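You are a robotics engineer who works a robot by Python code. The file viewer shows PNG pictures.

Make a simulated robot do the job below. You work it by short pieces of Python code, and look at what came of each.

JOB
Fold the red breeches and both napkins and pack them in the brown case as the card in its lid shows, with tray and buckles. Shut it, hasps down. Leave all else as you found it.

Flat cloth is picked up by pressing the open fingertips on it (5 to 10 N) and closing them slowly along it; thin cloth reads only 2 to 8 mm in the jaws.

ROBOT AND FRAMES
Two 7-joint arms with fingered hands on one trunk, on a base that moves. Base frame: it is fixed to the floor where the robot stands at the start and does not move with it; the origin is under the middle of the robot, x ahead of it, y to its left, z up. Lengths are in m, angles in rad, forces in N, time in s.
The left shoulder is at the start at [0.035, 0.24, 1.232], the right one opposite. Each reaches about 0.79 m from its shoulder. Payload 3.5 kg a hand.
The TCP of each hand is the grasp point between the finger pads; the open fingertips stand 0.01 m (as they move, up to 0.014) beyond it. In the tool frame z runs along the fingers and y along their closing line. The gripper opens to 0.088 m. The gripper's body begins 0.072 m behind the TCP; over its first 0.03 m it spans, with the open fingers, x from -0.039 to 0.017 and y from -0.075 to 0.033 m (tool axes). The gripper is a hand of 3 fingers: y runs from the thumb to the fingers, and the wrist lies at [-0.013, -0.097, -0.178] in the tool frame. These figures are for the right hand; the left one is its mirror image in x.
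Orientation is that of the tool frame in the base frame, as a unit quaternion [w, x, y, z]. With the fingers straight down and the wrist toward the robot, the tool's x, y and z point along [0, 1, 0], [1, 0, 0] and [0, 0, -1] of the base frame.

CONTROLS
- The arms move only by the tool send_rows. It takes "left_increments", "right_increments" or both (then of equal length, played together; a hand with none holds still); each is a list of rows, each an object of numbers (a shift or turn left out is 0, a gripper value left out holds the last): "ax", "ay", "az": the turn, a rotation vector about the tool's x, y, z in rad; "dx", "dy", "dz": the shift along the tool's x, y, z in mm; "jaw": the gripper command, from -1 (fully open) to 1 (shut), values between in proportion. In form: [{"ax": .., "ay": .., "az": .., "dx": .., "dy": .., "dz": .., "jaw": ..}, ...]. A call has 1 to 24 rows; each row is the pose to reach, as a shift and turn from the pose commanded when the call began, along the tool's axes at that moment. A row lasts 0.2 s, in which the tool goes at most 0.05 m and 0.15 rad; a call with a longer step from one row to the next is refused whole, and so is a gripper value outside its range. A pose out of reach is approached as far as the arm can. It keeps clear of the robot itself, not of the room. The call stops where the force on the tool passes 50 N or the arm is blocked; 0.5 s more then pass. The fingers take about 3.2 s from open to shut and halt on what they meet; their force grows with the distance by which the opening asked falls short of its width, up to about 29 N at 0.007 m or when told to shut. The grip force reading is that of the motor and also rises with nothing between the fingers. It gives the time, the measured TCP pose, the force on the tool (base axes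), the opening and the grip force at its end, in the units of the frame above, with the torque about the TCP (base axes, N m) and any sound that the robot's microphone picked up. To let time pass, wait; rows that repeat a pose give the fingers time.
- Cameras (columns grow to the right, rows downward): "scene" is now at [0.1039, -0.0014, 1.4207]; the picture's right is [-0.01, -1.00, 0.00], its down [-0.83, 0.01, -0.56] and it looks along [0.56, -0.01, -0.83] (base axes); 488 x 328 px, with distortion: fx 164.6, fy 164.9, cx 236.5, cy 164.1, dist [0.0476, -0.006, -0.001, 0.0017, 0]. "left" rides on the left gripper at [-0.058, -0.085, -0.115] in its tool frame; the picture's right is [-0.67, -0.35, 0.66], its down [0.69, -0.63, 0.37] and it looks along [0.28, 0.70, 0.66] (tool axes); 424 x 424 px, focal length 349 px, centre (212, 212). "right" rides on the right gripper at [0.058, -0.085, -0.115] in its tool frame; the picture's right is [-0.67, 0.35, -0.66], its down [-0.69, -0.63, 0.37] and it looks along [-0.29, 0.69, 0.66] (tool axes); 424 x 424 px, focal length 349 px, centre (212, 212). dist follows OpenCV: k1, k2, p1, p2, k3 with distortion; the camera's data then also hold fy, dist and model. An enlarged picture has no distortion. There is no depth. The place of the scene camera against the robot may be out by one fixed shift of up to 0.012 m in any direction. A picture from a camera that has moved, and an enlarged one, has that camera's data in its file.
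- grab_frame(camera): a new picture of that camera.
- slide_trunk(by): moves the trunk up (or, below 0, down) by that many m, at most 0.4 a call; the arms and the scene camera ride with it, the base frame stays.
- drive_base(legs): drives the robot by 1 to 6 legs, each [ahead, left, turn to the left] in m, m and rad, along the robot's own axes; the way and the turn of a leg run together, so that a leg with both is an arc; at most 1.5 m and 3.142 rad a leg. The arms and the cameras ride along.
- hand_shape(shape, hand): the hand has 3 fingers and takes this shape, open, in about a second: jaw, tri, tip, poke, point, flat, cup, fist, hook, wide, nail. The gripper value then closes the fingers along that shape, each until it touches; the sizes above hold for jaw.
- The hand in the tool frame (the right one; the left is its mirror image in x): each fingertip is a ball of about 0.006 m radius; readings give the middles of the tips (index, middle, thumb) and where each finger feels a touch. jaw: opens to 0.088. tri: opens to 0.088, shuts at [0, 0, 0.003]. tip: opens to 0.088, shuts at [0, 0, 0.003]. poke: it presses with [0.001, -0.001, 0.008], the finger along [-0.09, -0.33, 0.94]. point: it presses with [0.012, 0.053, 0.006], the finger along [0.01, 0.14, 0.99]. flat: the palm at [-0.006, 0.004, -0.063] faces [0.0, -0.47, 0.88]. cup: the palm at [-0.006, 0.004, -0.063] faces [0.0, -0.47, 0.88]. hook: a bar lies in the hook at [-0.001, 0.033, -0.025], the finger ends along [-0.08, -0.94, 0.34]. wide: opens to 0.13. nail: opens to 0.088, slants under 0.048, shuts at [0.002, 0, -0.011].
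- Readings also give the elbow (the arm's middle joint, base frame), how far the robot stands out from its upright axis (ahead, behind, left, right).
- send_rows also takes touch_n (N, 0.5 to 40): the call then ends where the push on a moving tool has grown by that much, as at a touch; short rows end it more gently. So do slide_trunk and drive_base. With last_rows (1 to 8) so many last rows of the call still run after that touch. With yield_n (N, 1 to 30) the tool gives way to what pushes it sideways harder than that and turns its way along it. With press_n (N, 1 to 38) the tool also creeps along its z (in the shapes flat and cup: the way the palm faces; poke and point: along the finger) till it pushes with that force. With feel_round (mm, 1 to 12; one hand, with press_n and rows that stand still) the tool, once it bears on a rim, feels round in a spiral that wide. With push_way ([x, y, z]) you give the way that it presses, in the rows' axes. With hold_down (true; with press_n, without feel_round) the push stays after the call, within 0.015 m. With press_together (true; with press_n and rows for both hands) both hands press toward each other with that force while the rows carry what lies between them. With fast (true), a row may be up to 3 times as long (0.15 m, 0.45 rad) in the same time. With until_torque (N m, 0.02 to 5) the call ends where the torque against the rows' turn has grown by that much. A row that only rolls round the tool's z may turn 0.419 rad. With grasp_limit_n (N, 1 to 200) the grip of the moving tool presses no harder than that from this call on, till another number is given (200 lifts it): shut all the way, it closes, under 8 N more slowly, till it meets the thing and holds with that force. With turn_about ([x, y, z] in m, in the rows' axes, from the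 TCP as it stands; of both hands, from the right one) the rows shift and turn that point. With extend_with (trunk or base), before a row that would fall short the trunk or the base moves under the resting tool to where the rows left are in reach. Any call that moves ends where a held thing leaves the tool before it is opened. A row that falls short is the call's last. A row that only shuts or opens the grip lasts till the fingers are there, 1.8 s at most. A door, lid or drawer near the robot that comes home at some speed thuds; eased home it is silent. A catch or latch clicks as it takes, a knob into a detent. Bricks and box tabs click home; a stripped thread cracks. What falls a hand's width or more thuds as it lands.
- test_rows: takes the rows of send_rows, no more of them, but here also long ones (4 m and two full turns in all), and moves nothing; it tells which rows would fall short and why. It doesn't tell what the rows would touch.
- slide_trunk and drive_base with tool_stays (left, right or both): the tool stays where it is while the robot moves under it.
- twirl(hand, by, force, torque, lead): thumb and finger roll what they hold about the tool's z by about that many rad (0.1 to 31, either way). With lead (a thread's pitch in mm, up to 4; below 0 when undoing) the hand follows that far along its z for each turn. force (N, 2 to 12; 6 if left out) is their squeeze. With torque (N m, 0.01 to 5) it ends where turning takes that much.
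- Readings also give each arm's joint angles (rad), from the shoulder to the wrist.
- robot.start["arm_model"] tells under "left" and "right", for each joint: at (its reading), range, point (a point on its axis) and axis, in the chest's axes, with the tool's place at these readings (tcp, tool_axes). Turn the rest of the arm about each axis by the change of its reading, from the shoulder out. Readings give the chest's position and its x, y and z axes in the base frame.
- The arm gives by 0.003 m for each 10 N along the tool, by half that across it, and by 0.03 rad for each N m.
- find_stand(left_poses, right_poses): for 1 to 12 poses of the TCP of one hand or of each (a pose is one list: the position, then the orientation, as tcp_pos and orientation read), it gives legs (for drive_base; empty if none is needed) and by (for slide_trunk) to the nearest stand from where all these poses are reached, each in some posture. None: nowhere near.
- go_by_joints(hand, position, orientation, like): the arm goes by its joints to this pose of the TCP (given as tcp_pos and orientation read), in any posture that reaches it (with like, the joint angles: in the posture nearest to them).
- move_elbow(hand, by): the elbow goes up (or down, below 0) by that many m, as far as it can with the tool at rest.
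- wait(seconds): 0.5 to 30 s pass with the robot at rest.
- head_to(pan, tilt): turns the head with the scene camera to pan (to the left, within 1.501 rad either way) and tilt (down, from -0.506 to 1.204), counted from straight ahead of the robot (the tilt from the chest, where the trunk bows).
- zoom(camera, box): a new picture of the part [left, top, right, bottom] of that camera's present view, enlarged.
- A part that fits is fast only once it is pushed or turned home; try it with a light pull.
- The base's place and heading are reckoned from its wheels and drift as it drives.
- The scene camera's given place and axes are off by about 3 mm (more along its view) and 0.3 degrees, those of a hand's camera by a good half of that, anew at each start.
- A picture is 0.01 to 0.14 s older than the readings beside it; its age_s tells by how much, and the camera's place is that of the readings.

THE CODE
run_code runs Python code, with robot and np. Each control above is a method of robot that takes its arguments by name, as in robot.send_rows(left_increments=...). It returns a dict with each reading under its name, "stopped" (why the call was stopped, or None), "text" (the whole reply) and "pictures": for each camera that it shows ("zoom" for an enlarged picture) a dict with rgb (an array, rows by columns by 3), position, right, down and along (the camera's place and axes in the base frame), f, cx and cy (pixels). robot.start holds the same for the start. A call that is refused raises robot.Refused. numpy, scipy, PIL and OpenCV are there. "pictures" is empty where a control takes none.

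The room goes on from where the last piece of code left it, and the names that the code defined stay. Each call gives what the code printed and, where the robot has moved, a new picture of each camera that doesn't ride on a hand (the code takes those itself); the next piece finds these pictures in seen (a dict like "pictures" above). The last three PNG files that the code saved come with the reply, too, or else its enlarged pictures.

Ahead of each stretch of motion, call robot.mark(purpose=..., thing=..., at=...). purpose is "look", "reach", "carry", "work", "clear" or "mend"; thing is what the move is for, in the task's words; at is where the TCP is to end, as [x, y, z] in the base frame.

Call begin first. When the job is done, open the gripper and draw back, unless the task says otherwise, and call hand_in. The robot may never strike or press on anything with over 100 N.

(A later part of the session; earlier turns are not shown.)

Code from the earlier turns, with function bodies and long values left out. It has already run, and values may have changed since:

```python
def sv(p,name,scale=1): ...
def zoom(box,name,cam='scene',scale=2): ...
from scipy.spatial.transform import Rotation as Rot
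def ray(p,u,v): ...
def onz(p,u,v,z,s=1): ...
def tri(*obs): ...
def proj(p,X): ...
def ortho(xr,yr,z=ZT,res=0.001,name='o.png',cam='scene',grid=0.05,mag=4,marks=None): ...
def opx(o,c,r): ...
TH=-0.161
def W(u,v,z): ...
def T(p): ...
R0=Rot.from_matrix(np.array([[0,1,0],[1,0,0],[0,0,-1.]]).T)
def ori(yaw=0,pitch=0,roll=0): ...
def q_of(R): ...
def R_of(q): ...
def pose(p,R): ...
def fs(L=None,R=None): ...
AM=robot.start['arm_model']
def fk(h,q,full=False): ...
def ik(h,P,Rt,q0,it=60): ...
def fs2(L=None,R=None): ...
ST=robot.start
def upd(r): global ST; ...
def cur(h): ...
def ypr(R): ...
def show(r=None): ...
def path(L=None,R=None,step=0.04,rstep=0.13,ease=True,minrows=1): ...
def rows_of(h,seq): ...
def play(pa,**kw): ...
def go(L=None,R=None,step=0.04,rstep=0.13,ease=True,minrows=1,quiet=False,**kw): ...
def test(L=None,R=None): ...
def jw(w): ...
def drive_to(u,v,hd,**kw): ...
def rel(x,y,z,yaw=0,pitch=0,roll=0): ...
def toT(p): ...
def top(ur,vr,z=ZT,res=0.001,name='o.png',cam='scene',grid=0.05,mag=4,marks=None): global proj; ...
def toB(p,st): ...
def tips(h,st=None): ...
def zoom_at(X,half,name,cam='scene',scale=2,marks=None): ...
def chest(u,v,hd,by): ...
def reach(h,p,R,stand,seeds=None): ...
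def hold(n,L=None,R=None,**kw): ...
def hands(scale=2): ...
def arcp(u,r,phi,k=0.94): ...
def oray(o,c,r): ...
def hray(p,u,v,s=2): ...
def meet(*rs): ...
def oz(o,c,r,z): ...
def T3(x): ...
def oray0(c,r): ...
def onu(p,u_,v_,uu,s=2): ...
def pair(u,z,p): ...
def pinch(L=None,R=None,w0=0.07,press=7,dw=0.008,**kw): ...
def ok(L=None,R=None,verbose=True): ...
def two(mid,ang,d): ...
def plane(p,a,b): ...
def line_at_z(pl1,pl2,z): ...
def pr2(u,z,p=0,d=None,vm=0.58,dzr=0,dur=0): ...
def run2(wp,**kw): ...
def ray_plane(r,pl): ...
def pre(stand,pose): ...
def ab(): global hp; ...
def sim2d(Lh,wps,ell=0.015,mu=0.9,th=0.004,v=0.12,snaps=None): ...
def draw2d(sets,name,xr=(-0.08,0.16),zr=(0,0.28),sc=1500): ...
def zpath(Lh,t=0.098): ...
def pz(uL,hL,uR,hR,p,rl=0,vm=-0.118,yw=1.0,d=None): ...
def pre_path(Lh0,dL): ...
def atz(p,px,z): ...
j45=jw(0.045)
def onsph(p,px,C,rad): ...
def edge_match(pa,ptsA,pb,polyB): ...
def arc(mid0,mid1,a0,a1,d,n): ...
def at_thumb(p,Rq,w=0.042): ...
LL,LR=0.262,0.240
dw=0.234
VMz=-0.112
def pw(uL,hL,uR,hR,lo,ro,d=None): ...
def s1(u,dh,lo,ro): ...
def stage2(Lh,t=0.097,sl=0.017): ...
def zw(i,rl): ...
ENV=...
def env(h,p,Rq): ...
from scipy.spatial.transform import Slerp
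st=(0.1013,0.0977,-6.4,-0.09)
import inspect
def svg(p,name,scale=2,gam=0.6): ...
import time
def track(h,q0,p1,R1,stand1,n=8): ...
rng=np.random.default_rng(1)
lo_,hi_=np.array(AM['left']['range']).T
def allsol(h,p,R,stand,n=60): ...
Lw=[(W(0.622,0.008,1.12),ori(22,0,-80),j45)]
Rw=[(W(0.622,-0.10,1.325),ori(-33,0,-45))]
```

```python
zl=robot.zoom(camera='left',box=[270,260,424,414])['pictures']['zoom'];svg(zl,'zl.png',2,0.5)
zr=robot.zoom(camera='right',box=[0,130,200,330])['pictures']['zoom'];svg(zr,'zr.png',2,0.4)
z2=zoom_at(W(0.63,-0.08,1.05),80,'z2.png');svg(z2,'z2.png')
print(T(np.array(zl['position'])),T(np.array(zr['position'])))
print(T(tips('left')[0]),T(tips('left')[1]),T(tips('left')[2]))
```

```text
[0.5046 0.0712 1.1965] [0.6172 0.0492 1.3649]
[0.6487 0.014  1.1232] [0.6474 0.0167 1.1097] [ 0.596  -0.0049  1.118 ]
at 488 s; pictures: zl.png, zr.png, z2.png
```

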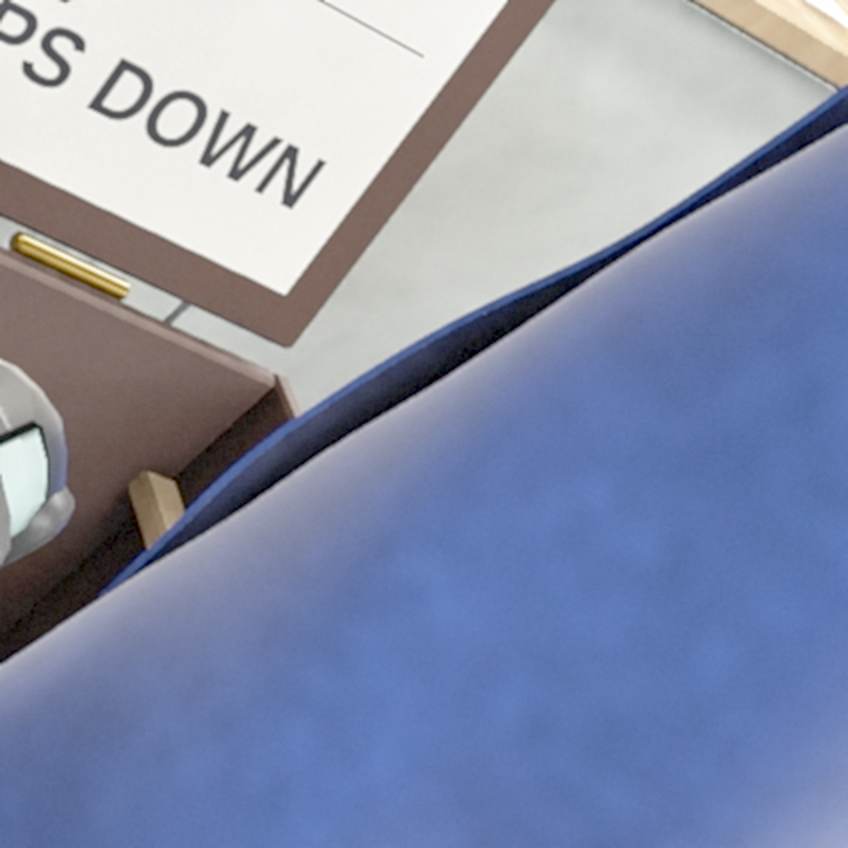

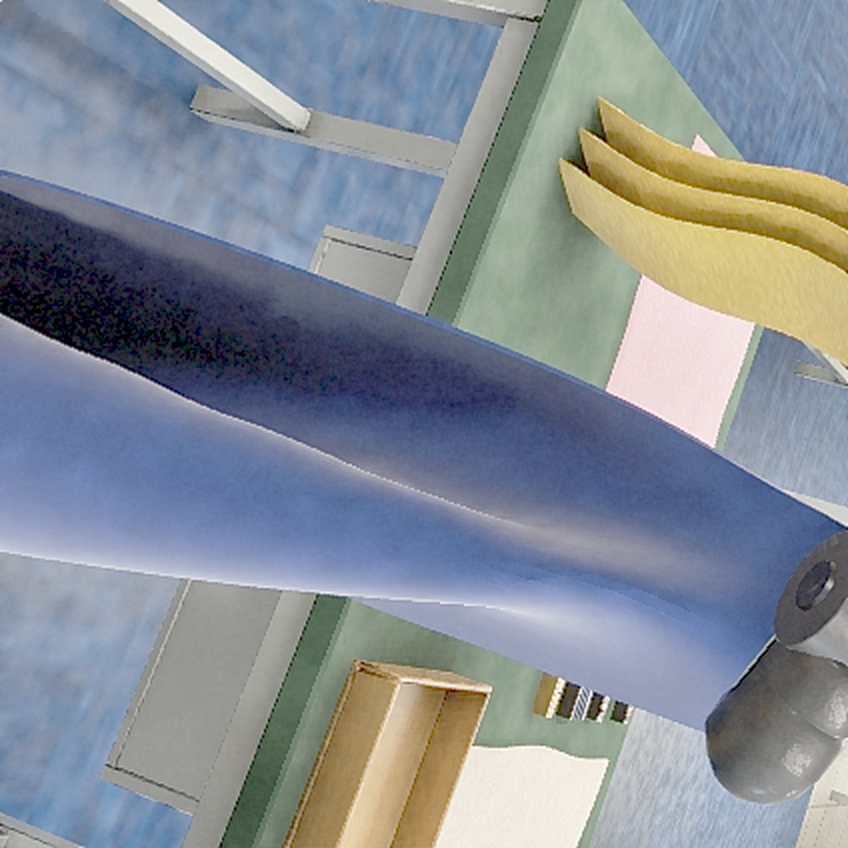

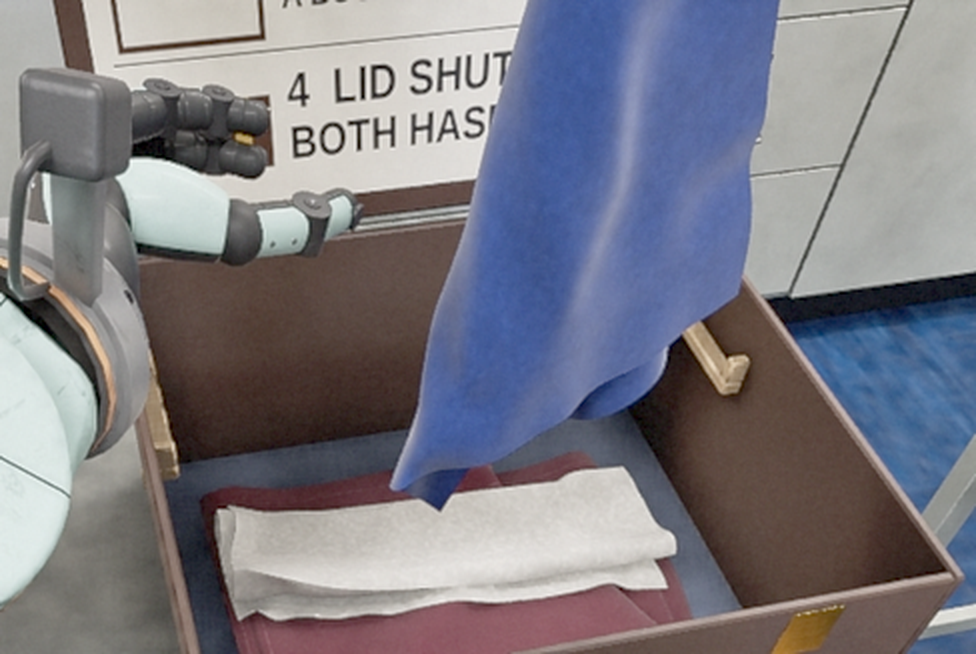

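```python
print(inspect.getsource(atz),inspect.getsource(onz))
for px in[(100,595),(200,490),(290,425),(390,360),(490,308),(600,252),(720,178),(845,90)]:
    o_,d_=hray(zl,*px);print(px,d_.round(3),'az',np.degrees(np.arctan2(d_[1],d_[0])).round(1),[(o_+d_*t).round(3).tolist() for t in(0.19,0.21,0.23,0.25)])
# earlier edge, turned about the pinch
E=np.array([[0.6262,-0.0526,1.0729],[0.6269,-0.0533,1.095],[0.63,-0.0551,1.1125],[0.6318,-0.0589,1.1278],[0.6334,-0.0624,1.1401]])
for a in(-35,-47,-60):
    E2=Rot.from_euler('z',a,degrees=True).apply(E-[0.6357,-0.0936,1.3251])+[0.6225,-0.1002,1.3243]
    print(a,E2.round(3).tolist(),((proj(toT(zl),E2)+.5)*2).round(0).tolist())
# tube silhouettes
print('tube, left cam');
for px in[(0,660),(150,565),(300,465),(500,340)]:
    o_,d_=hray(zl,*px);print(px,np.degrees(np.arctan2(d_[1],d_[0])).round(1),[(o_+d_*t).round(3).tolist() for t in(0.17,0.19,0.21,0.23)])
print('tube, scene')
for px in[(418,400),(440,290),(470,215),(490,110)]:
    o_,d_=hray(z2,*px);print(px,np.degrees(np.arctan2(d_[1],d_[0])).round(1),[(o_+d_*(u-o_[0])/d_[0]).round(3).tolist() for u in(0.60,0.62,0.64)])
```

```text
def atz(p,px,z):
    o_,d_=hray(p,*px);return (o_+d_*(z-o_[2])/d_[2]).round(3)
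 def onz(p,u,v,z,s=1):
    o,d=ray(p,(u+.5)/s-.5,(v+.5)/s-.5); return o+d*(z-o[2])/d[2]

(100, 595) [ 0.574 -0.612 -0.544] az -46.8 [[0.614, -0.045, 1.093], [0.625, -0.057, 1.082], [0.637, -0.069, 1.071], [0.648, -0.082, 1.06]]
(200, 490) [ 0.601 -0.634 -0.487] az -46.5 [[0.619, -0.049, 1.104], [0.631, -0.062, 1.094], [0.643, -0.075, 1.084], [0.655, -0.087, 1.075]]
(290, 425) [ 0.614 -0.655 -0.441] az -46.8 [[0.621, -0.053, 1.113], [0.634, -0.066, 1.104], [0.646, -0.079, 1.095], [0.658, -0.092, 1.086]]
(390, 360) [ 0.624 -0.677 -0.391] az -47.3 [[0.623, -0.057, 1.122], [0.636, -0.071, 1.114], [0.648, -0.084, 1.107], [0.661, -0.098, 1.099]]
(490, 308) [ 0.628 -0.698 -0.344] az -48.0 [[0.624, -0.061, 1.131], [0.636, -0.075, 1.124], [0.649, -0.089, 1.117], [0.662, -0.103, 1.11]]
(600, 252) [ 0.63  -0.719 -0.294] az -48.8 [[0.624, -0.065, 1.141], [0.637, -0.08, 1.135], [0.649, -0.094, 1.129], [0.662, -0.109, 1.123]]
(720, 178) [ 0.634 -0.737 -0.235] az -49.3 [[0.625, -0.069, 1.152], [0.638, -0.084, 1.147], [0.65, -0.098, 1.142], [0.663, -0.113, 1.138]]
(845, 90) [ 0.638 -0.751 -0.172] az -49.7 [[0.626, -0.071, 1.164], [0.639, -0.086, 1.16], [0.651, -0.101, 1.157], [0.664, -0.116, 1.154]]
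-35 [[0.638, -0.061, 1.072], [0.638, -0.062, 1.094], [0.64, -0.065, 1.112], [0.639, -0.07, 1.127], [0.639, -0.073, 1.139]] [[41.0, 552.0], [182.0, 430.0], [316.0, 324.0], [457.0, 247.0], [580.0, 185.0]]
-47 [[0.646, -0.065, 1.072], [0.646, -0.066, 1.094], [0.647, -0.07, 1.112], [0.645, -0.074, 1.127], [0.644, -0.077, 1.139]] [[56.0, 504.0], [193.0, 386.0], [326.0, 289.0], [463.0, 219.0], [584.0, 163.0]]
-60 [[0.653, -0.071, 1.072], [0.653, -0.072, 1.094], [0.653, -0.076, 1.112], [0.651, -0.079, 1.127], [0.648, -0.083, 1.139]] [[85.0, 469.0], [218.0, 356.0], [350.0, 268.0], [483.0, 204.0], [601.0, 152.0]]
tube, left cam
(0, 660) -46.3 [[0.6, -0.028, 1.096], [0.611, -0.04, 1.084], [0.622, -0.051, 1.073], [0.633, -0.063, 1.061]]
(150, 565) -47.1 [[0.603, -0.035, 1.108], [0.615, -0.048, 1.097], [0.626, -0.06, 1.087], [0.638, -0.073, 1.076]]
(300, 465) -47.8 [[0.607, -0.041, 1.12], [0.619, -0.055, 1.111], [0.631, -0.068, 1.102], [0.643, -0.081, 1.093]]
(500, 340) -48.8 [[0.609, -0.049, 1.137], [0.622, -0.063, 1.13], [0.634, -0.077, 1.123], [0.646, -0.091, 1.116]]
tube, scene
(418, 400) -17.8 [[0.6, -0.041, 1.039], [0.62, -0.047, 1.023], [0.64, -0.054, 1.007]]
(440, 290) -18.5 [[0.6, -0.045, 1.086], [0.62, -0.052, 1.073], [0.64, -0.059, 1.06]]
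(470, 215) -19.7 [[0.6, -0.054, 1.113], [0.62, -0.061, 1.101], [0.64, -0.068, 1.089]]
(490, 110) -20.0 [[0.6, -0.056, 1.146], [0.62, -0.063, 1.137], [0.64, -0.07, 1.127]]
at 488 s; pictures: none, as the robot has not moved
```

```python
Rq=ori(20,0,-82);w=0.036
Lw=[(at_thumb((0.614,-0.030,1.102),Rq,w),Rq,jw(w)),(at_thumb((0.624,-0.052,1.097),Rq,w),Rq,jw(w))]
print(ok(L=Lw+[(at_thumb((0.642,-0.105,1.092),Rq,w),Rq)]))
if ok(L=Lw):
    robot.mark(purpose='reach',thing='side corner of the blue napkin',at=Lw[-1][0].tolist())
    go(L=Lw,step=0.015)
    zl0=zl
    zl=robot.zoom(camera='left',box=[150,180,394,424])['pictures']['zoom'];svg(zl,'zl.png',2,0.5)
    z2=zoom_at(W(0.63,-0.07,1.09),45,'z2.png');svg(z2,'z2.png')
    print([T(x).round(3) for x in tips('left')])
```

```text
True
t 489.7 stopped: None
  left T [ 0.6459 -0.0419  1.0979] ypr [ 20.7  -0.5 -82.3] F [-0.1, -2.0, -3.9] w 0.0346 g 0.0 elb [0.46 0.29 1.32] q [ 2.26  0.58 -2.14  1.98  2.83  1.31  0.44]
  right T [ 0.6221 -0.1008  1.3249] ypr [-32.6  -0.1 -45.1] F [-0.4, 0.6, -1.3] w 0.0 g 28.9 elb [ 0.36 -0.09  1.38] q [ 2.58  0.36 -2.15  0.7   2.74 -2.54  1.55]
  base [0.1014 0.0973] -6.4 chest [0.1209 0.0945 1.1409] bow 0.152 trunk [-0.219, 0.236] out [0.6, 0.26, 0.31, 0.3]
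  > left joints allow a turn about the tool's z of: [6.283, 0.0]
  > stops so far: 1
[array([ 0.67 , -0.037,  1.102]), array([ 0.669, -0.036,  1.088]), array([ 0.624, -0.054,  1.098])]
at 490 s; pictures: scene, zl.png, z2.png
```

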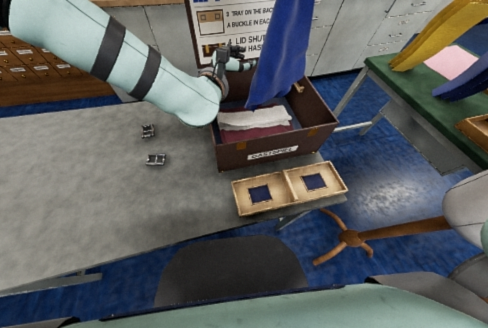

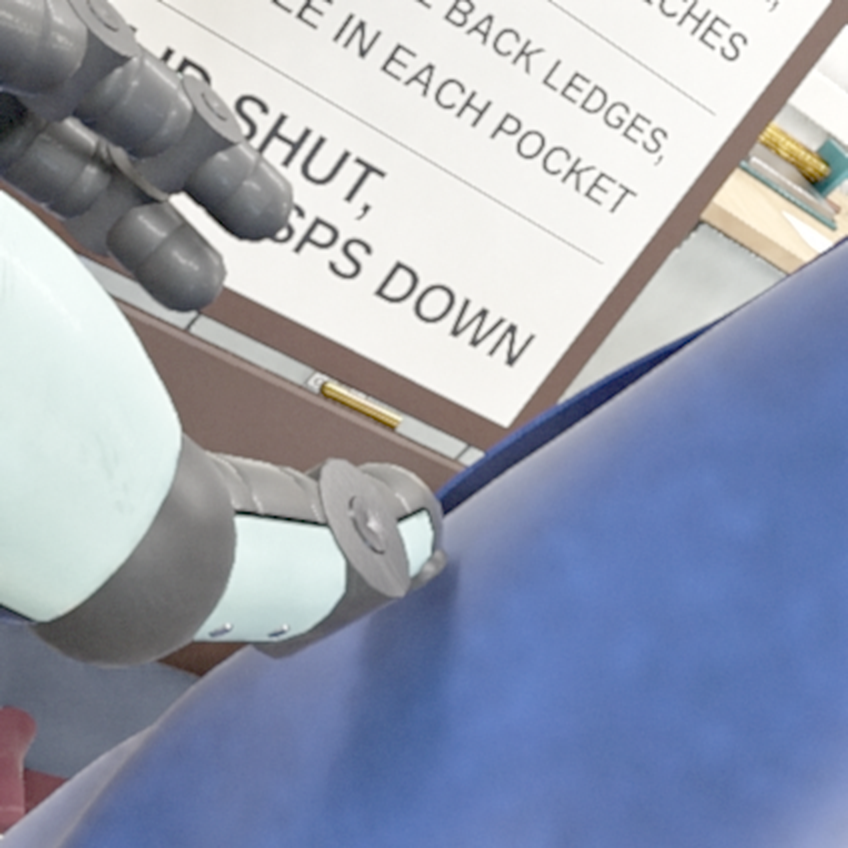

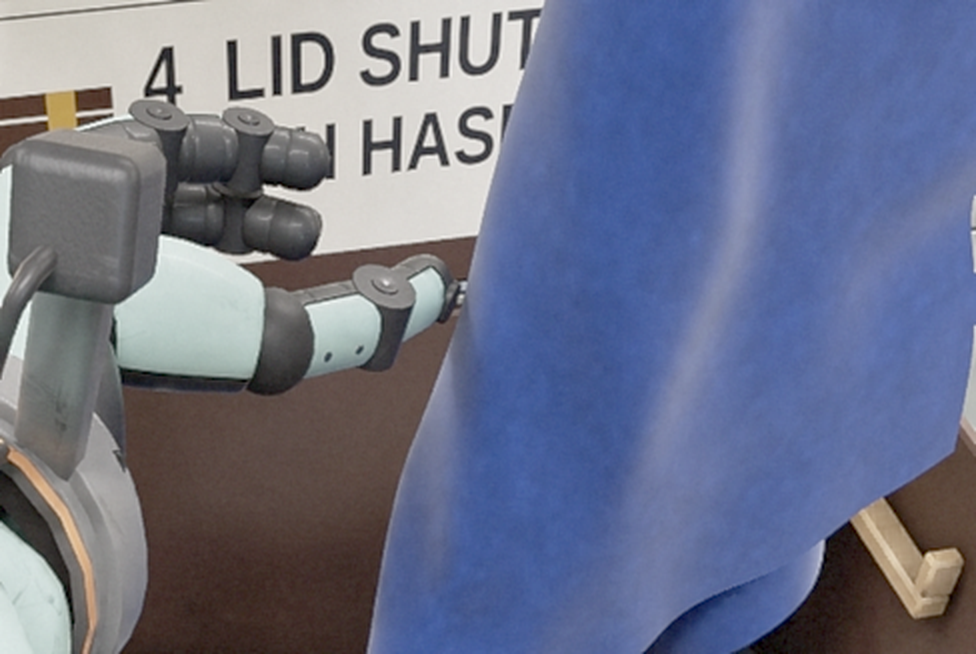

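```python
print(T(np.array(zl['position'])))
edgeB=[(435,495),(490,448),(555,403),(620,368),(680,340),(722,318)]
for px in edgeB:
    o_,d_=hray(zl,*px);print(px,'az',np.degrees(np.arctan2(d_[1],d_[0])).round(1),[(o_+d_*t).round(3).tolist() for t in(0.17,0.19,0.21)])
print('tube')
for px in[(240,650),(445,515),(520,462),(600,405),(720,320)]:
    o_,d_=hray(zl,*px);print(px,'az',np.degrees(np.arctan2(d_[1],d_[0])).round(1),[(o_+d_*t).round(3).tolist() for t in(0.15,0.17,0.19)])
o=edge_match(zl,edgeB,zl0,[(100,595),(200,490),(290,425),(390,360),(490,308),(600,252),(720,178),(845,90)])
print(((proj(zl,tips('left'))+.5)*2).round(0))
```

```text
[0.53   0.0286 1.1715]
(435, 495) az -42.5 [[0.641, -0.073, 1.092], [0.654, -0.085, 1.083], [0.667, -0.097, 1.073]]
(490, 448) az -42.6 [[0.644, -0.076, 1.101], [0.657, -0.088, 1.092], [0.67, -0.101, 1.084]]
(555, 403) az -43.2 [[0.646, -0.08, 1.11], [0.659, -0.093, 1.103], [0.673, -0.105, 1.096]]
(620, 368) az -44.0 [[0.646, -0.084, 1.119], [0.66, -0.097, 1.113], [0.674, -0.11, 1.107]]
(680, 340) az -44.9 [[0.646, -0.087, 1.127], [0.66, -0.101, 1.121], [0.673, -0.114, 1.116]]
(722, 318) az -45.4 [[0.646, -0.089, 1.132], [0.66, -0.103, 1.127], [0.673, -0.117, 1.123]]
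tube
(240, 650) az -41.3 [[0.618, -0.049, 1.078], [0.63, -0.059, 1.066], [0.642, -0.069, 1.053]]
(445, 515) az -43.5 [[0.626, -0.062, 1.101], [0.639, -0.075, 1.091], [0.652, -0.087, 1.082]]
(520, 462) az -44.0 [[0.628, -0.067, 1.11], [0.642, -0.079, 1.102], [0.655, -0.092, 1.094]]
(600, 405) az -44.6 [[0.63, -0.07, 1.121], [0.644, -0.084, 1.114], [0.657, -0.097, 1.107]]
(720, 320) az -45.4 [[0.632, -0.075, 1.136], [0.646, -0.089, 1.132], [0.66, -0.103, 1.127]]
(435, 495) (array([ 0.6386, -0.0708,  1.0937]), [0.0001, 0.0001])
(490, 448) (array([ 0.6326, -0.0658,  1.1075]), [0.0001, 0.0001])
(555, 403) (array([ 0.6316, -0.0668,  1.1176]), [0.0, 0.0])
(620, 368) (array([ 0.6318, -0.0697,  1.1254]), [0.0, 0.0])
(680, 340) (array([ 0.6356, -0.0765,  1.1307]), [0.0, 0.0])
(722, 318) (array([ 0.6347, -0.0774,  1.1359]), [0.0001, 0.0001])
[[240. 194.]
 [179. 266.]
 [375. 520.]]
at 490 s; pictures: none, as the robot has not moved
```

```python
Lw=[(at_thumb((0.624,-0.066,1.098),Rq,w),Rq)]
robot.mark(purpose='reach',thing='side corner of the blue napkin',at=Lw[-1][0].tolist())
go(L=Lw,step=0.006,quiet=True)
time.sleep(0.5)
zl1=zl
zl=robot.zoom(camera='left',box=[150,180,394,424])['pictures']['zoom'];svg(zl,'zl.png',2,0.5)
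z2=zoom_at(W(0.63,-0.07,1.09),45,'z2.png');svg(z2,'z2.png')
print([T(x).round(3) for x in tips('left')])
```

```text
[array([ 0.671, -0.05 ,  1.103]), array([ 0.67 , -0.05 ,  1.088]), array([ 0.625, -0.067,  1.098])]
at 492 s; pictures: scene, zl.png, z2.png
```

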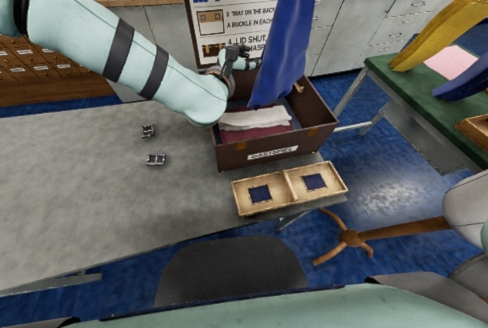

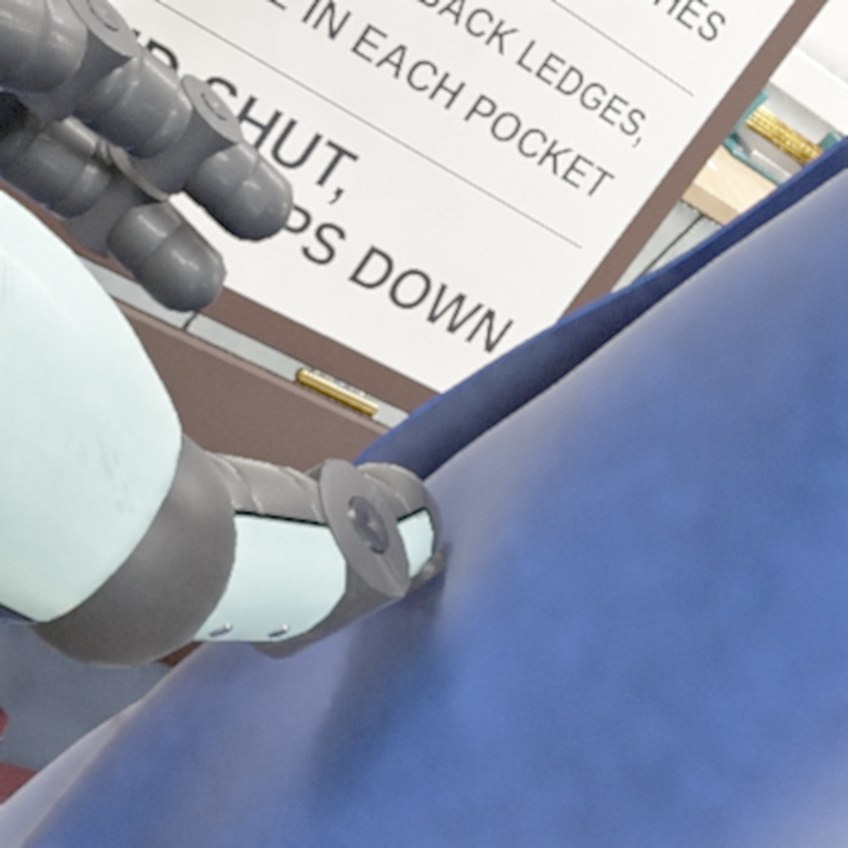

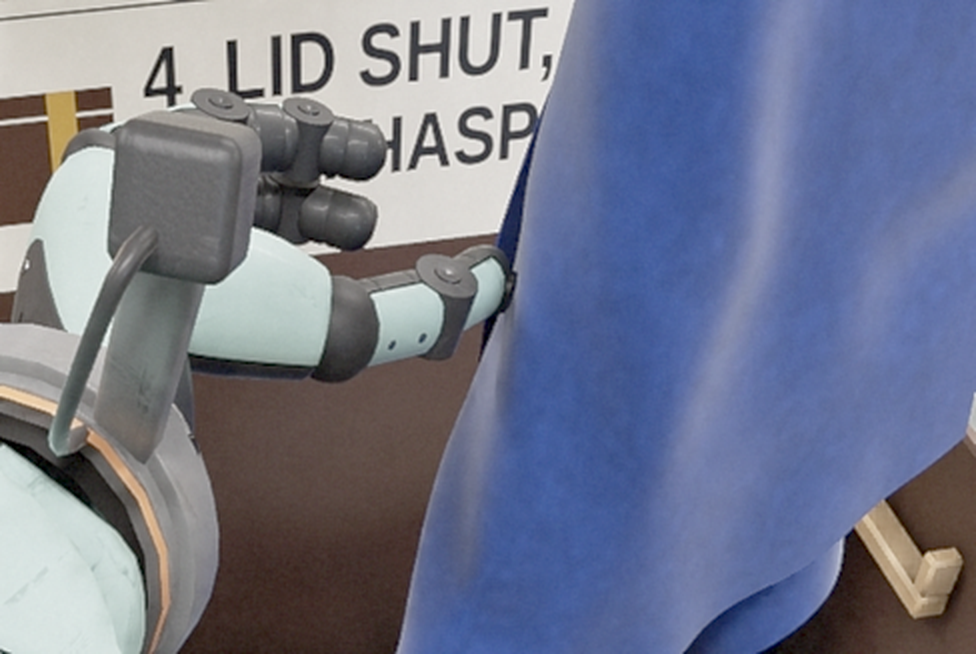

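```python
o=edge_match(zl,[(357,460),(430,403),(500,358),(560,322),(640,283),(720,228)],z2,[(481,370),(483,345),(487,315),(498,245),(512,195),(525,160),(543,110),(560,55)])
z5=zoom_at(W(0.63,-0.07,1.09),20,'z5.png');svg(z5,'z5.png',2,0.5)
```

```text
(357, 460) (array([ 0.643 , -0.0745,  1.0908]), [0.0001, 0.0001])
(430, 403) (array([ 0.6407, -0.0745,  1.1049]), [0.0001, 0.0001])
(500, 358) (array([ 0.6395, -0.0762,  1.1157]), [0.0, 0.0])
(560, 322) (array([ 0.6384, -0.0778,  1.1241]), [0.0001, 0.0001])
(640, 283) (array([ 0.6342, -0.0781,  1.1349]), [0.0, 0.0])
(720, 228) (array([ 0.6263, -0.0748,  1.1451]), [0.0021, 0.0021])
at 492 s; pictures: z5.png
```

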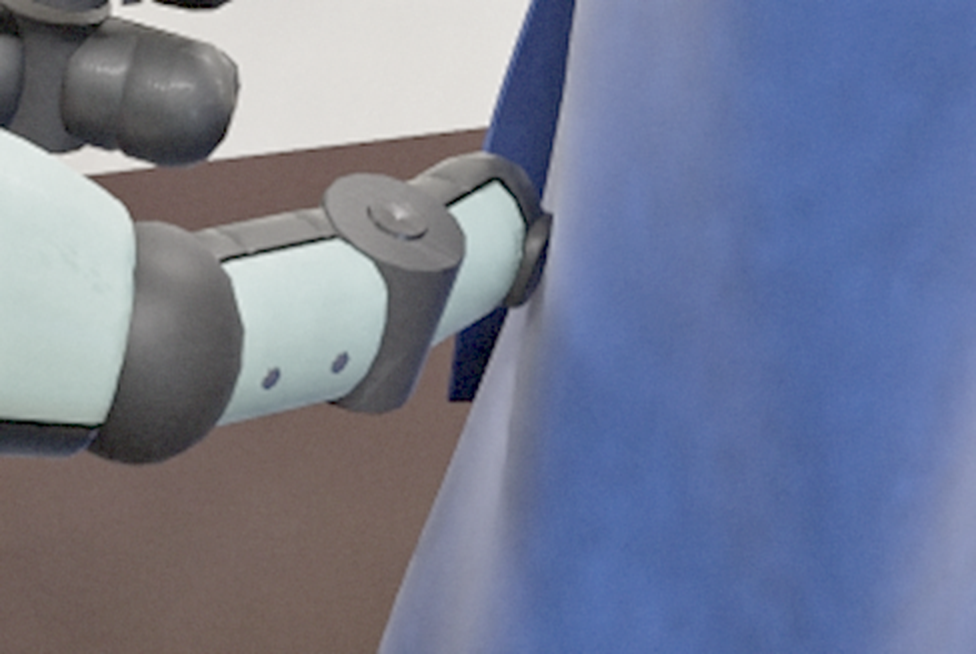

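```python
o_,d_=hray(z5,449,400);print('corner',(o_+d_*(0.644-o_[0])/d_[0]).round(3))
Lw=[(at_thumb((0.629,-0.082,1.097),Rq,w),Rq),(at_thumb((0.640,-0.106,1.095),Rq,w),Rq)]
robot.mark(purpose='reach',thing='side corner of the blue napkin',at=Lw[-1][0].tolist())
go(L=Lw,step=0.008,quiet=True)
time.sleep(0.5)
zl=robot.zoom(camera='left',box=[100,150,374,424])['pictures']['zoom'];svg(zl,'zl.png',2,0.5)
z2=zoom_at(W(0.64,-0.09,1.09),35,'z2.png');svg(z2,'z2.png')
print([T(x).round(3) for x in tips('left')])
```

```text
corner [ 0.644 -0.072  1.074]
[array([ 0.686, -0.091,  1.1  ]), array([ 0.685, -0.091,  1.086]), array([ 0.64 , -0.108,  1.095])]
at 495 s; pictures: scene, zl.png, z2.png
```

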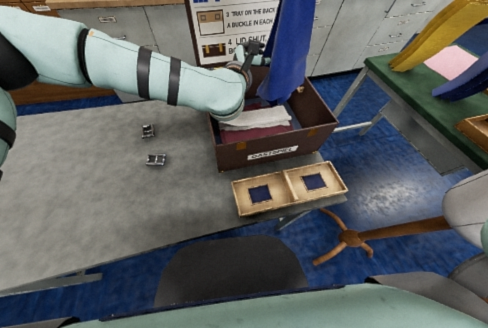

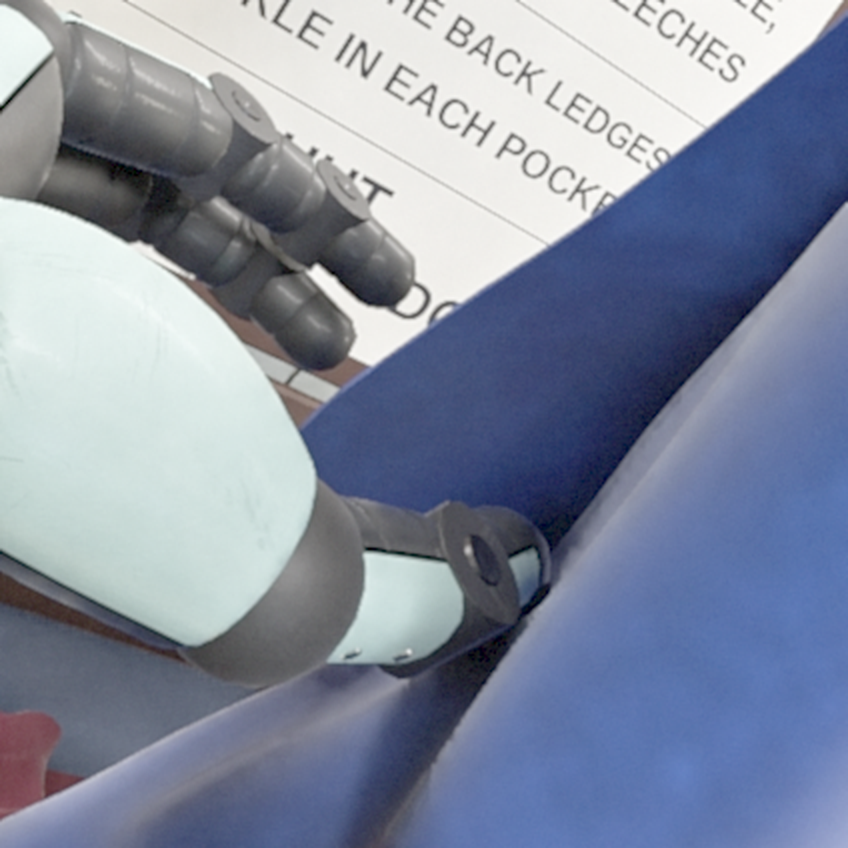

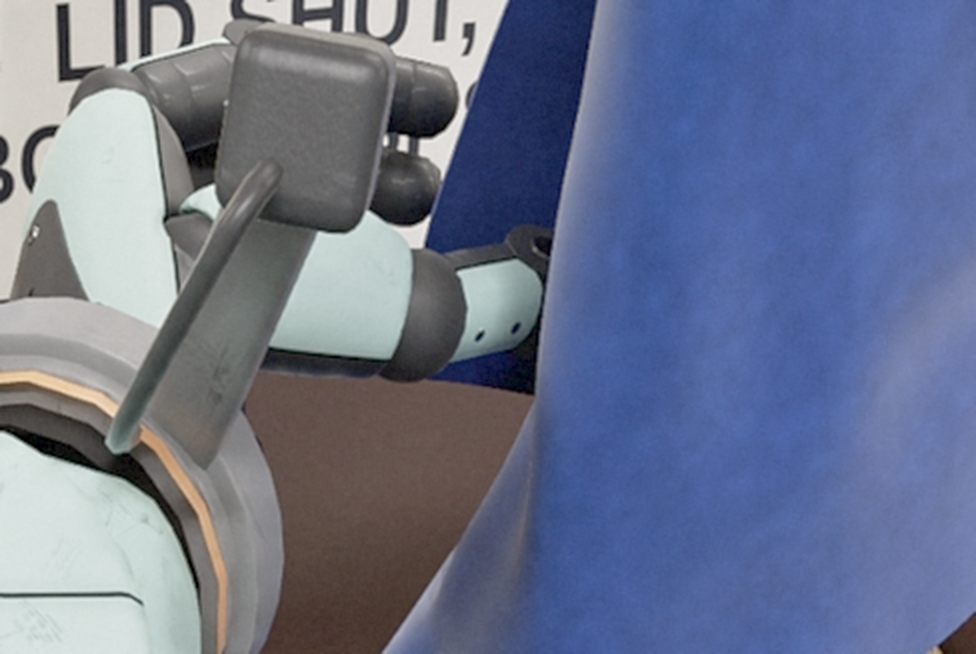

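```python
o=edge_match(zl,[(300,428),(380,365),(480,295),(600,215)],z2,[(415,300),(424,250),(445,170),(475,90),(505,0)])
pl,Rl=cur('left')
for m in o: print(Rl.inv().apply(W(*m[0])-pl).round(3))
for px in[(432,379),(533,393)]:
    o_,d_=hray(z2,*px)
    for u in(0.645,0.655,0.665): 
        x=o_+d_*(u-o_[0])/d_[0];print(px,x.round(3),Rl.inv().apply(W(*x)-pl).round(3))
```

```text
(300, 428) (array([ 0.6413, -0.0767,  1.0992]), [0.0, 0.0])
(380, 365) (array([ 0.6355, -0.0759,  1.1151]), [0.0, 0.0])
(480, 295) (array([ 0.6333, -0.0781,  1.1289]), [0.0, 0.0])
(600, 215) (array([ 0.6284, -0.0791,  1.1441]), [0.0, 0.0])
[-0.    -0.013 -0.026]
[-0.016 -0.018 -0.031]
[-0.03  -0.021 -0.031]
[-0.045 -0.026 -0.034]
(432, 379) [ 0.645 -0.083  1.078] [ 0.019 -0.011 -0.015]
(432, 379) [ 0.655 -0.087  1.072] [ 0.024 -0.003 -0.008]
(432, 379) [ 0.665 -0.091  1.066] [0.03  0.005 0.   ]
(533, 393) [ 0.645 -0.103  1.073] [ 0.021 -0.018  0.004]
(533, 393) [ 0.655 -0.107  1.067] [ 0.026 -0.01   0.012]
(533, 393) [ 0.665 -0.112  1.061] [ 0.032 -0.002  0.02 ]
at 495 s; pictures: none, as the robot has not moved
```

```python
pl,Rl=cur('left')
robot.mark(purpose='reach',thing='side corner of the blue napkin',at=(pl+Rl.apply([0,-0.008,-0.001])).tolist())
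rows=[dict(dy=-8*min(1,(i+1)/6),dz=-1*min(1,(i+1)/6),jaw=1.0) for i in range(9)]
r=upd(robot.send_rows(left_increments=rows));show(r)
zl=robot.zoom(camera='left',box=[100,150,374,424])['pictures']['zoom'];svg(zl,'zl.png',2,0.5)
print(r['text'])
```

```text
t 497.9 stopped: None
  left T [ 0.6536 -0.0975  1.0958] ypr [ 18.9   0.9 -81.8] F [-0.1, -2.4, -3.0] w 0.0 g 29.0 elb [0.5  0.3  1.22] q [ 1.89  0.56 -1.68  1.8   2.86  1.3  -0.06]
  right T [ 0.6217 -0.1006  1.325 ] ypr [-32.6  -0.1 -45.1] F [0.4, 0.2, -1.4] w 0.0 g 29.2 elb [ 0.36 -0.09  1.38] q [ 2.58  0.36 -2.15  0.7   2.74 -2.53  1.55]
  base [0.1014 0.0973] -6.4 chest [0.1205 0.0944 1.1413] bow 0.151 trunk [-0.219, 0.236] out [0.6, 0.26, 0.32, 0.3]
  > left_mean force: [-0.11, -2.07, -2.74]
  > right_mean force: [0.38, 0.22, -0.99]
  > left joints allow a turn about the tool's z of: [5.934, 0.0]
  > stops so far: 1
t: 497.9
left_tcp_pos: [0.6295, -0.201, 1.0958]
left_orientation: [0.504, 0.484, 0.581, -0.418]
left_force: [-0.1, -2.4, -3.0]
left_mean force: [-0.11, -2.07, -2.74]
left_torque: [-0.32, -0.25, 0.15]
left_width: 0.0
left_grip_force: 29.0
left_shape: jaw
left_fingertips: [[-0.0049, -0.0011, 0.0025], [0.0096, -0.0013, 0.0028], [0.0025, -0.002, 0.0012]]
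left_joint angles: [1.892, 0.555, -1.679, 1.801, 2.857, 1.3, -0.065]
left_elbow: [0.543, 0.22, 1.217]
right_tcp_pos: [0.5975, -0.199, 1.325]
right_orientation: [0.156, 0.843, 0.377, -0.35]
right_force: [0.4, 0.2, -1.4]
right_mean force: [0.38, 0.22, -0.99]
right_torque: [-0.14, -0.05, -0.09]
right_width: 0.0
right_grip_force: 29.2
right_shape: jaw
right_fingertips: [[0.0031, -0.017, -0.0061], [-0.0112, 0.0088, 0.0066], [-0.0071, 0.0039, -0.0014]]
right_joint angles: [2.58, 0.363, -2.155, 0.698, 2.738, -2.534, 1.55]
right_elbow: [0.341, -0.142, 1.376]
left joints allow a turn about the tool's z of: [5.934, 0.0]
trunk travel left (down, up): [-0.219, 0.236]
robot x, y, heading: [0.1157, 0.0798, -0.273]
stands out: [0.6, 0.26, 0.32, 0.3]
chest position: [0.1341, 0.0739, 1.1413]
chest axes: [[0.9517, -0.2672, -0.1509], [0.2703, 0.9628, -0.0002], [0.1454, -0.0406, 0.9885]]
head pan, tilt: [-0.099, 0.901]
stops so far: 1
at 498 s; pictures: scene, zl.png
```

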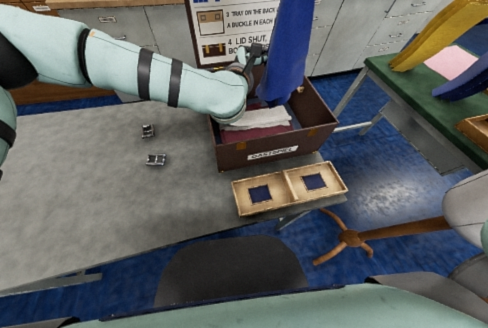

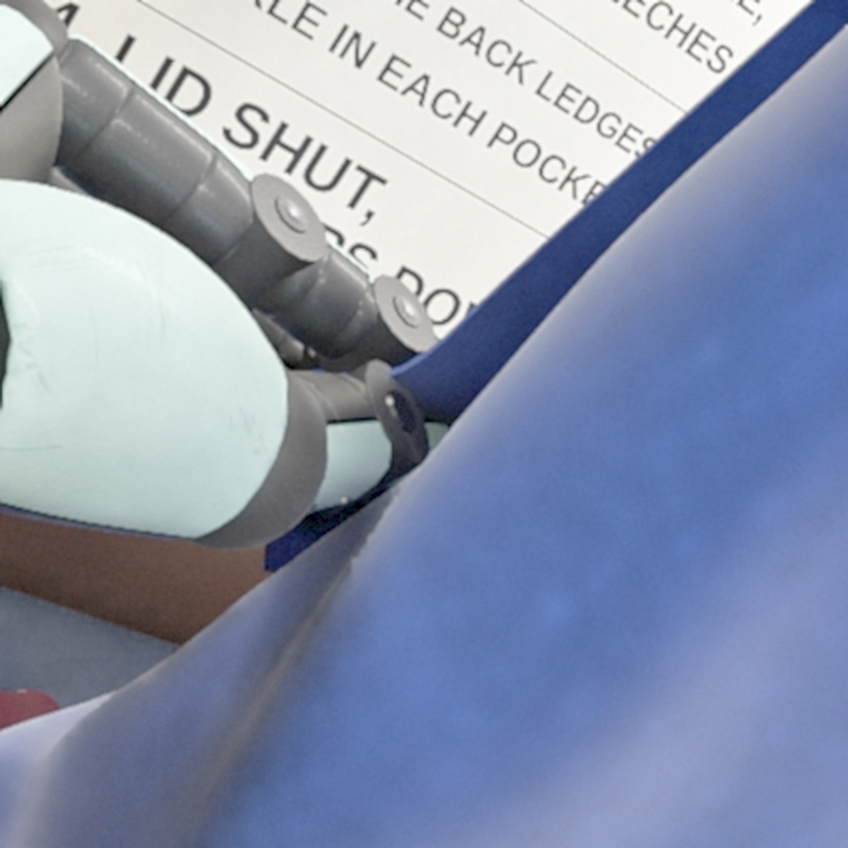

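```python
pl,Rl=cur('left');pr,Rr=cur('right');Tl,Tr=T(pl),T(pr);print(np.linalg.norm(pl-pr))
d=0.231
wp=[]
for t,zl_ in[(0.25,1.11),(0.5,1.128),(0.75,1.143),(1,1.15)]:
    a=np.radians(-89*(1-t));du=(Tl[0]-Tr[0])*(1-t);dd=np.sqrt(d*d-du*du)
    mv=-0.099+(-0.112+0.099)*t;mu=0.638+(0.60-0.638)*t
    Lp=(mu+du/2,mv+np.cos(a)*dd/2,zl_);Rp=(mu-du/2,mv-np.cos(a)*dd/2,zl_-np.sin(a)*dd)
    wp.append(((W(*Lp),ori(19*(1-t)**2,0,-82+72*t)),(W(*Rp),ori(-33*(1-t)**1.5,0,-45+15*t))));print(np.round(Lp,3),np.round(Rp,3))
print(ok([w_[0] for w_ in wp],[w_[1] for w_ in wp]))
LLo,LRo=LL,LR;print(LL,LR,dw,VMz)
e=0.565
ext=[pw(e,0.26,e,0.26,(0,-5,-5),(0,-5,-20)),pw(e+0.13,0.15,e+0.13,0.15,(0,10,-5),(0,10,-20)),pw(e-0.01,0.07,e-0.01,0.07,(0,-35,0),(0,-35,-12)),pw(e+0.06,0.021,e+0.06,0.021,(0,-33,6),(0,-33,-12))]
print(ok([w_[0] for w_ in wp+ext],[w_[1] for w_ in wp+ext]))
```

```text
0.23143171779166297
[ 0.64  -0.057  1.11 ] [ 0.617 -0.148  1.321]
[ 0.627 -0.023  1.128] [ 0.611 -0.188  1.29 ]
[ 0.613 -0.002  1.143] [ 0.606 -0.216  1.23 ]
[0.6   0.004 1.15 ] [ 0.6   -0.228  1.15 ]
True
0.262 0.24 0.234 -0.112
  NOT OK: left hand would fall short: row 23, 24 (row 23: joint 5, 7 at its end (1 is at the shoulder); short by 0.022 m and 0.035 rad; another posture of the arm reaches the last pose; with extend_with the robot looks for a place from which the rows are in reach)
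False
at 499 s; pictures: scene
```

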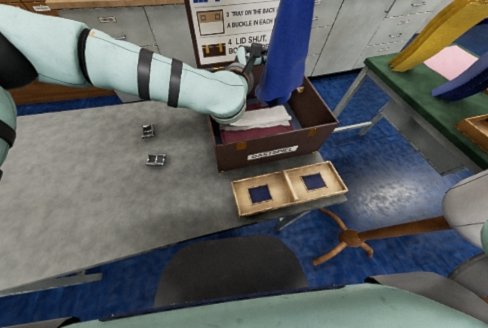

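```python
qL=np.array(ST['left_joint angles'])
def follow(h,q,poses,stand=st,n=6,start=None,verbose=True):
    p0,R0_=start or cur(h);C,Rc=chest(*stand)
    for P in poses:
        sl=Slerp([0,1],Rot.concatenate([R0_,P[1]]))
        for t in np.linspace(0,1,n+1)[1:]:
            q,e=ik(h,Rc.T@(p0*(1-t)+P[0]*t-C),Rc.T@sl(t).as_matrix(),q,40)
        p0,R0_=P[0],P[1]
        if verbose: print(T(P[0]).round(3),q.round(2),'err %.4f'%e,'elb',T(C+Rc@fk(h,q,True)[2][3]).round(2))
    return q
follow('left',qL,[w_[0] for w_ in wp+ext])
for w_ in [wp[-1]]+ext:
    o=allsol('left',w_[0][0],w_[0][1],st,30);print(len(o));[print('   ',x) for x in o[:3]]
```

```text
[ 0.64  -0.057  1.11 ] [ 1.02  0.01 -0.33  1.86  2.83  1.64 -2.09] err 0.0001 elb [0.42 0.25 0.96]
[ 0.627 -0.023  1.128] [ 1.2   0.13 -0.3   1.85  2.83  2.1  -2.46] err 0.0000 elb [0.46 0.26 1.01]
[ 0.614 -0.002  1.143] [ 1.42  0.28 -0.41  1.77  2.83  2.43 -2.71] err 0.0000 elb [0.49 0.28 1.08]
[0.6   0.004 1.15 ] [ 1.65  0.37 -0.63  1.64  2.83  2.67 -2.91] err 0.0000 elb [0.5  0.28 1.15]
[0.563 0.005 1.076] [ 1.55  0.36 -0.76  1.77  2.82  2.75 -2.86] err 0.0002 elb [0.5  0.28 1.12]
[0.693 0.005 0.966] [ 1.19  0.17 -0.64  1.49  2.61  2.01 -2.75] err 0.0001 elb [0.46 0.27 1.  ]
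[0.553 0.005 0.886] [ 1.14  0.13 -0.68  1.42  2.83  2.58 -2.97] err 0.0149 elb [0.45 0.26 0.99]
[0.623 0.005 0.837] [ 1.23 -0.02 -0.59  0.92  2.83  2.22 -2.97] err 0.0209 elb [0.44 0.21 1.01]
15
    (0.82, 0.12, [0.48, 0.33, 1.29], [2.07, 0.69, -1.27, 1.66, 1.92, -1.81, 2.19])
    (0.77, 0.13, [0.49, 0.33, 1.26], [1.96, 0.65, -1.13, 1.66, 1.9, -1.97, 2.23])
    (0.77, 0.13, [0.49, 0.33, 1.26], [1.96, 0.64, -1.12, 1.66, 1.9, -1.97, 2.23])
10
    (0.73, 0.11, [0.46, 0.32, 1.31], [2.19, 0.66, -1.57, 1.78, -2.12, 1.57, -1.84])
    (0.73, 0.11, [0.46, 0.31, 1.32], [2.24, 0.66, -1.63, 1.78, -2.06, 1.51, -1.82])
    (0.64, 0.13, [0.49, 0.32, 1.23], [1.89, 0.6, -1.2, 1.78, 1.93, -2.0, 2.36])
18
    (0.87, 0.13, [0.5, 0.31, 1.17], [1.72, 0.51, -1.44, 1.51, 1.26, -1.57, 2.13])
    (0.77, 0.13, [0.49, 0.3, 1.06], [1.38, 0.37, -0.95, 1.5, 1.05, -1.89, 1.94])
    (0.77, 0.13, [0.49, 0.3, 1.06], [1.38, 0.37, -0.96, 1.5, 1.05, -1.88, 1.94])
16
    (0.8, 0.13, [0.5, 0.29, 1.1], [1.52, 0.4, -1.25, 1.4, 1.96, -1.86, 1.99])
    (0.78, 0.13, [0.5, 0.29, 1.09], [1.47, 0.38, -1.18, 1.39, 1.94, -1.94, 2.02])
    (0.66, 0.12, [0.48, 0.29, 1.04], [1.33, 0.29, -0.95, 1.39, 1.87, -2.2, 2.1])
18
    (0.61, 0.11, [0.49, 0.23, 1.11], [1.62, 0.21, -1.5, 0.87, 2.0, -1.66, 1.62])
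    (0.59, 0.1, [0.48, 0.22, 1.14], [1.78, 0.19, -1.84, 0.87, 2.26, -1.44, 1.51])
    (0.46, 0.09, [0.48, 0.2, 1.17], [1.89, 0.14, -2.11, 0.87, -1.34, 1.29, -2.46])
at 499 s; pictures: none, as the robot has not moved
```

```python
from scipy.optimize import least_squares
C,Rc=chest(*st)
def ypr(R):
    a=(R*R0.inv()).as_euler('ZXY',degrees=True);return (a[0]-np.degrees(TH),-a[2],a[1])
def wristpose(p,q567,q0):
    def f(x):
        q=np.r_[x,q567];P=fk('left',q)[0];return np.r_[(C+Rc@P-p)*100,(x-q0)*0.05]
    x=least_squares(f,q0).x;q=np.r_[x,q567];P,Rm=fk('left',q)[:2]
    return q,Rot.from_matrix(Rc@Rm)
for Lp,q567,q0 in[((0.645,-0.06,1.11),(2.45,0.7,0.7),(2.15,0.7,-2.0,1.8)),((0.635,-0.03,1.12),(2.1,0.15,1.25),(2.3,0.8,-2.15,1.8)),((0.62,-0.01,1.135),(2.0,-0.45,1.6),(2.3,0.8,-2.0,1.8)),((0.61,0.0,1.145),(1.95,-1.1,1.9),(2.2,0.75,-1.7,1.75)),((0.6,0.004,1.15),(1.92,-1.7,2.15),(2.1,0.7,-1.35,1.66))]:
    q,R_=wristpose(W(*Lp),np.array(q567),np.array(q0));print(Lp,q.round(2),np.round(ypr(R_),0),T(C+Rc@fk('left',q,True)[2][3]).round(2))
```

```text
(0.645, -0.06, 1.11) [ 2.12  0.73 -2.04  1.8   2.45  0.7   0.7 ] [-25.  21. -78.] [0.48 0.35 1.28]
(0.635, -0.03, 1.12) [ 2.32  0.82 -2.14  1.75  2.1   0.15  1.25] [-17.   2. -58.] [0.44 0.36 1.33]
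(0.62, -0.01, 1.135) [ 2.36  0.87 -1.97  1.74  2.   -0.45  1.6 ] [ -8.  -6. -41.] [0.43 0.37 1.35]
(0.61, 0.0, 1.145) [ 2.27  0.83 -1.66  1.7   1.95 -1.1   1.9 ] [ -3.  -5. -24.] [0.44 0.36 1.34]
(0.6, 0.004, 1.15) [ 2.11  0.72 -1.34  1.67  1.92 -1.7   2.15] [ -1.  -0. -11.] [0.47 0.34 1.3 ]
at 499 s; pictures: none, as the robot has not moved
```

```python
def ypr(R):
    a=(R*R0.inv()).as_euler('ZXY',degrees=True);return np.array([(a[0]-np.degrees(TH)+180)%360-180,-a[2],a[1]]).round(1)
for LO_ in([(-8,0,-75),(-20,0,-58),(-12,0,-36),(0,0,-10)],[(-12,0,-78),(-30,0,-62),(-18,0,-36),(0,0,-10)],[(-5,0,-72),(-12,0,-54),(-6,0,-32),(0,0,-10)]):
    wp2=[((w_[0][0],ori(*o_)),w_[1]) for w_,o_ in zip(wp,LO_)]
    print(LO_,ok([w_[0] for w_ in wp2],[w_[1] for w_ in wp2]),ok([w_[0] for w_ in wp2+ext],[w_[1] for w_ in wp2+ext]))
```

```text
NOT OK: left hand would fall short: row 2, 3, 4, 5, 6, 7, 8, 9, 10, 11 (row 2: joint 5 at its end (1 is at the shoulder); short by 0.003 m and 0.035 rad; another posture of the arm reaches the last pose; with extend_with the robot looks for a place from which the rows are in reach)
[(-8, 0, -75), (-20, 0, -58), (-12, 0, -36), (0, 0, -10)] False True
[(-12, 0, -78), (-30, 0, -62), (-18, 0, -36), (0, 0, -10)] True True
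  NOT OK: left hand would fall short: row 3, 4, 5, 6, 7, 8, 9 (row 3: joint 5 at its end (1 is at the shoulder); short by 0.012 m and 0.122 rad; another posture of the arm reaches the last pose; with extend_with the robot looks for a place from which the rows are in reach)
  NOT OK: left hand would fall short: row 3, 4, 5, 6, 7, 23, 24 (row 3: joint 5 at its end (1 is at the shoulder); short by 0.024 m and 0.262 rad; another posture of the arm reaches the last pose; with extend_with the robot looks for a place from which the rows are in reach)
[(-5, 0, -72), (-12, 0, -54), (-6, 0, -32), (0, 0, -10)] False False
at 499 s; pictures: scene
```

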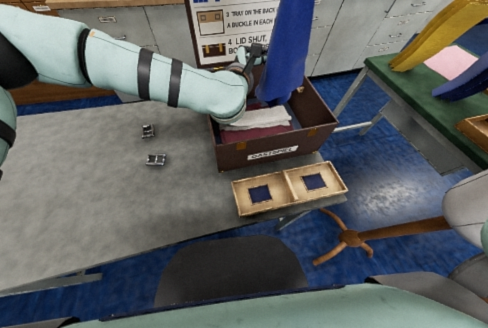

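```python
LO_=[(-12,0,-78),(-30,0,-62),(-18,0,-36),(0,0,-10)]
wp2=[((w_[0][0],ori(*o_)),w_[1]) for w_,o_ in zip(wp,LO_)]
robot.mark(purpose='work',thing='blue napkin',at=wp2[-1][0][0].tolist())
go([w_[0] for w_ in wp2],[w_[1] for w_ in wp2],step=0.025,rstep=0.10)
time.sleep(1.5)
z2=zoom_at(W(0.60,-0.112,1.02),110,'z2.png')
hp=ab()
```

```text
t 504.4 stopped: None
  left T [0.6006 0.0016 1.15  ] ypr [  0.4  -0.2 -10.4] F [-1.3, -6.2, -1.2] w 0.0 g 28.9 elb [0.38 0.29 1.41] q [ 2.66  0.64 -2.08  1.68  2.16 -1.02  1.88]
  right T [ 0.5984 -0.227   1.1503] ypr [ -0.2   0.1 -29.8] F [0.6, 5.6, -2.0] w 0.0 g 29.1 elb [ 0.29 -0.35  1.33] q [ 2.32  1.3  -1.82  1.94  1.83 -1.68  1.32]
  base [0.1014 0.0974] -6.4 chest [0.1196 0.0931 1.1421] bow 0.15 trunk [-0.219, 0.236] out [0.57, 0.26, 0.3, 0.5]
  > left joints allow a turn about the tool's z of: [2.443, -1.047]
  > right joints allow a turn about the tool's z of: [0.698, -1.571]
  > stops so far: 1
at 505 s; pictures: scene, z2.png, ab.png
```

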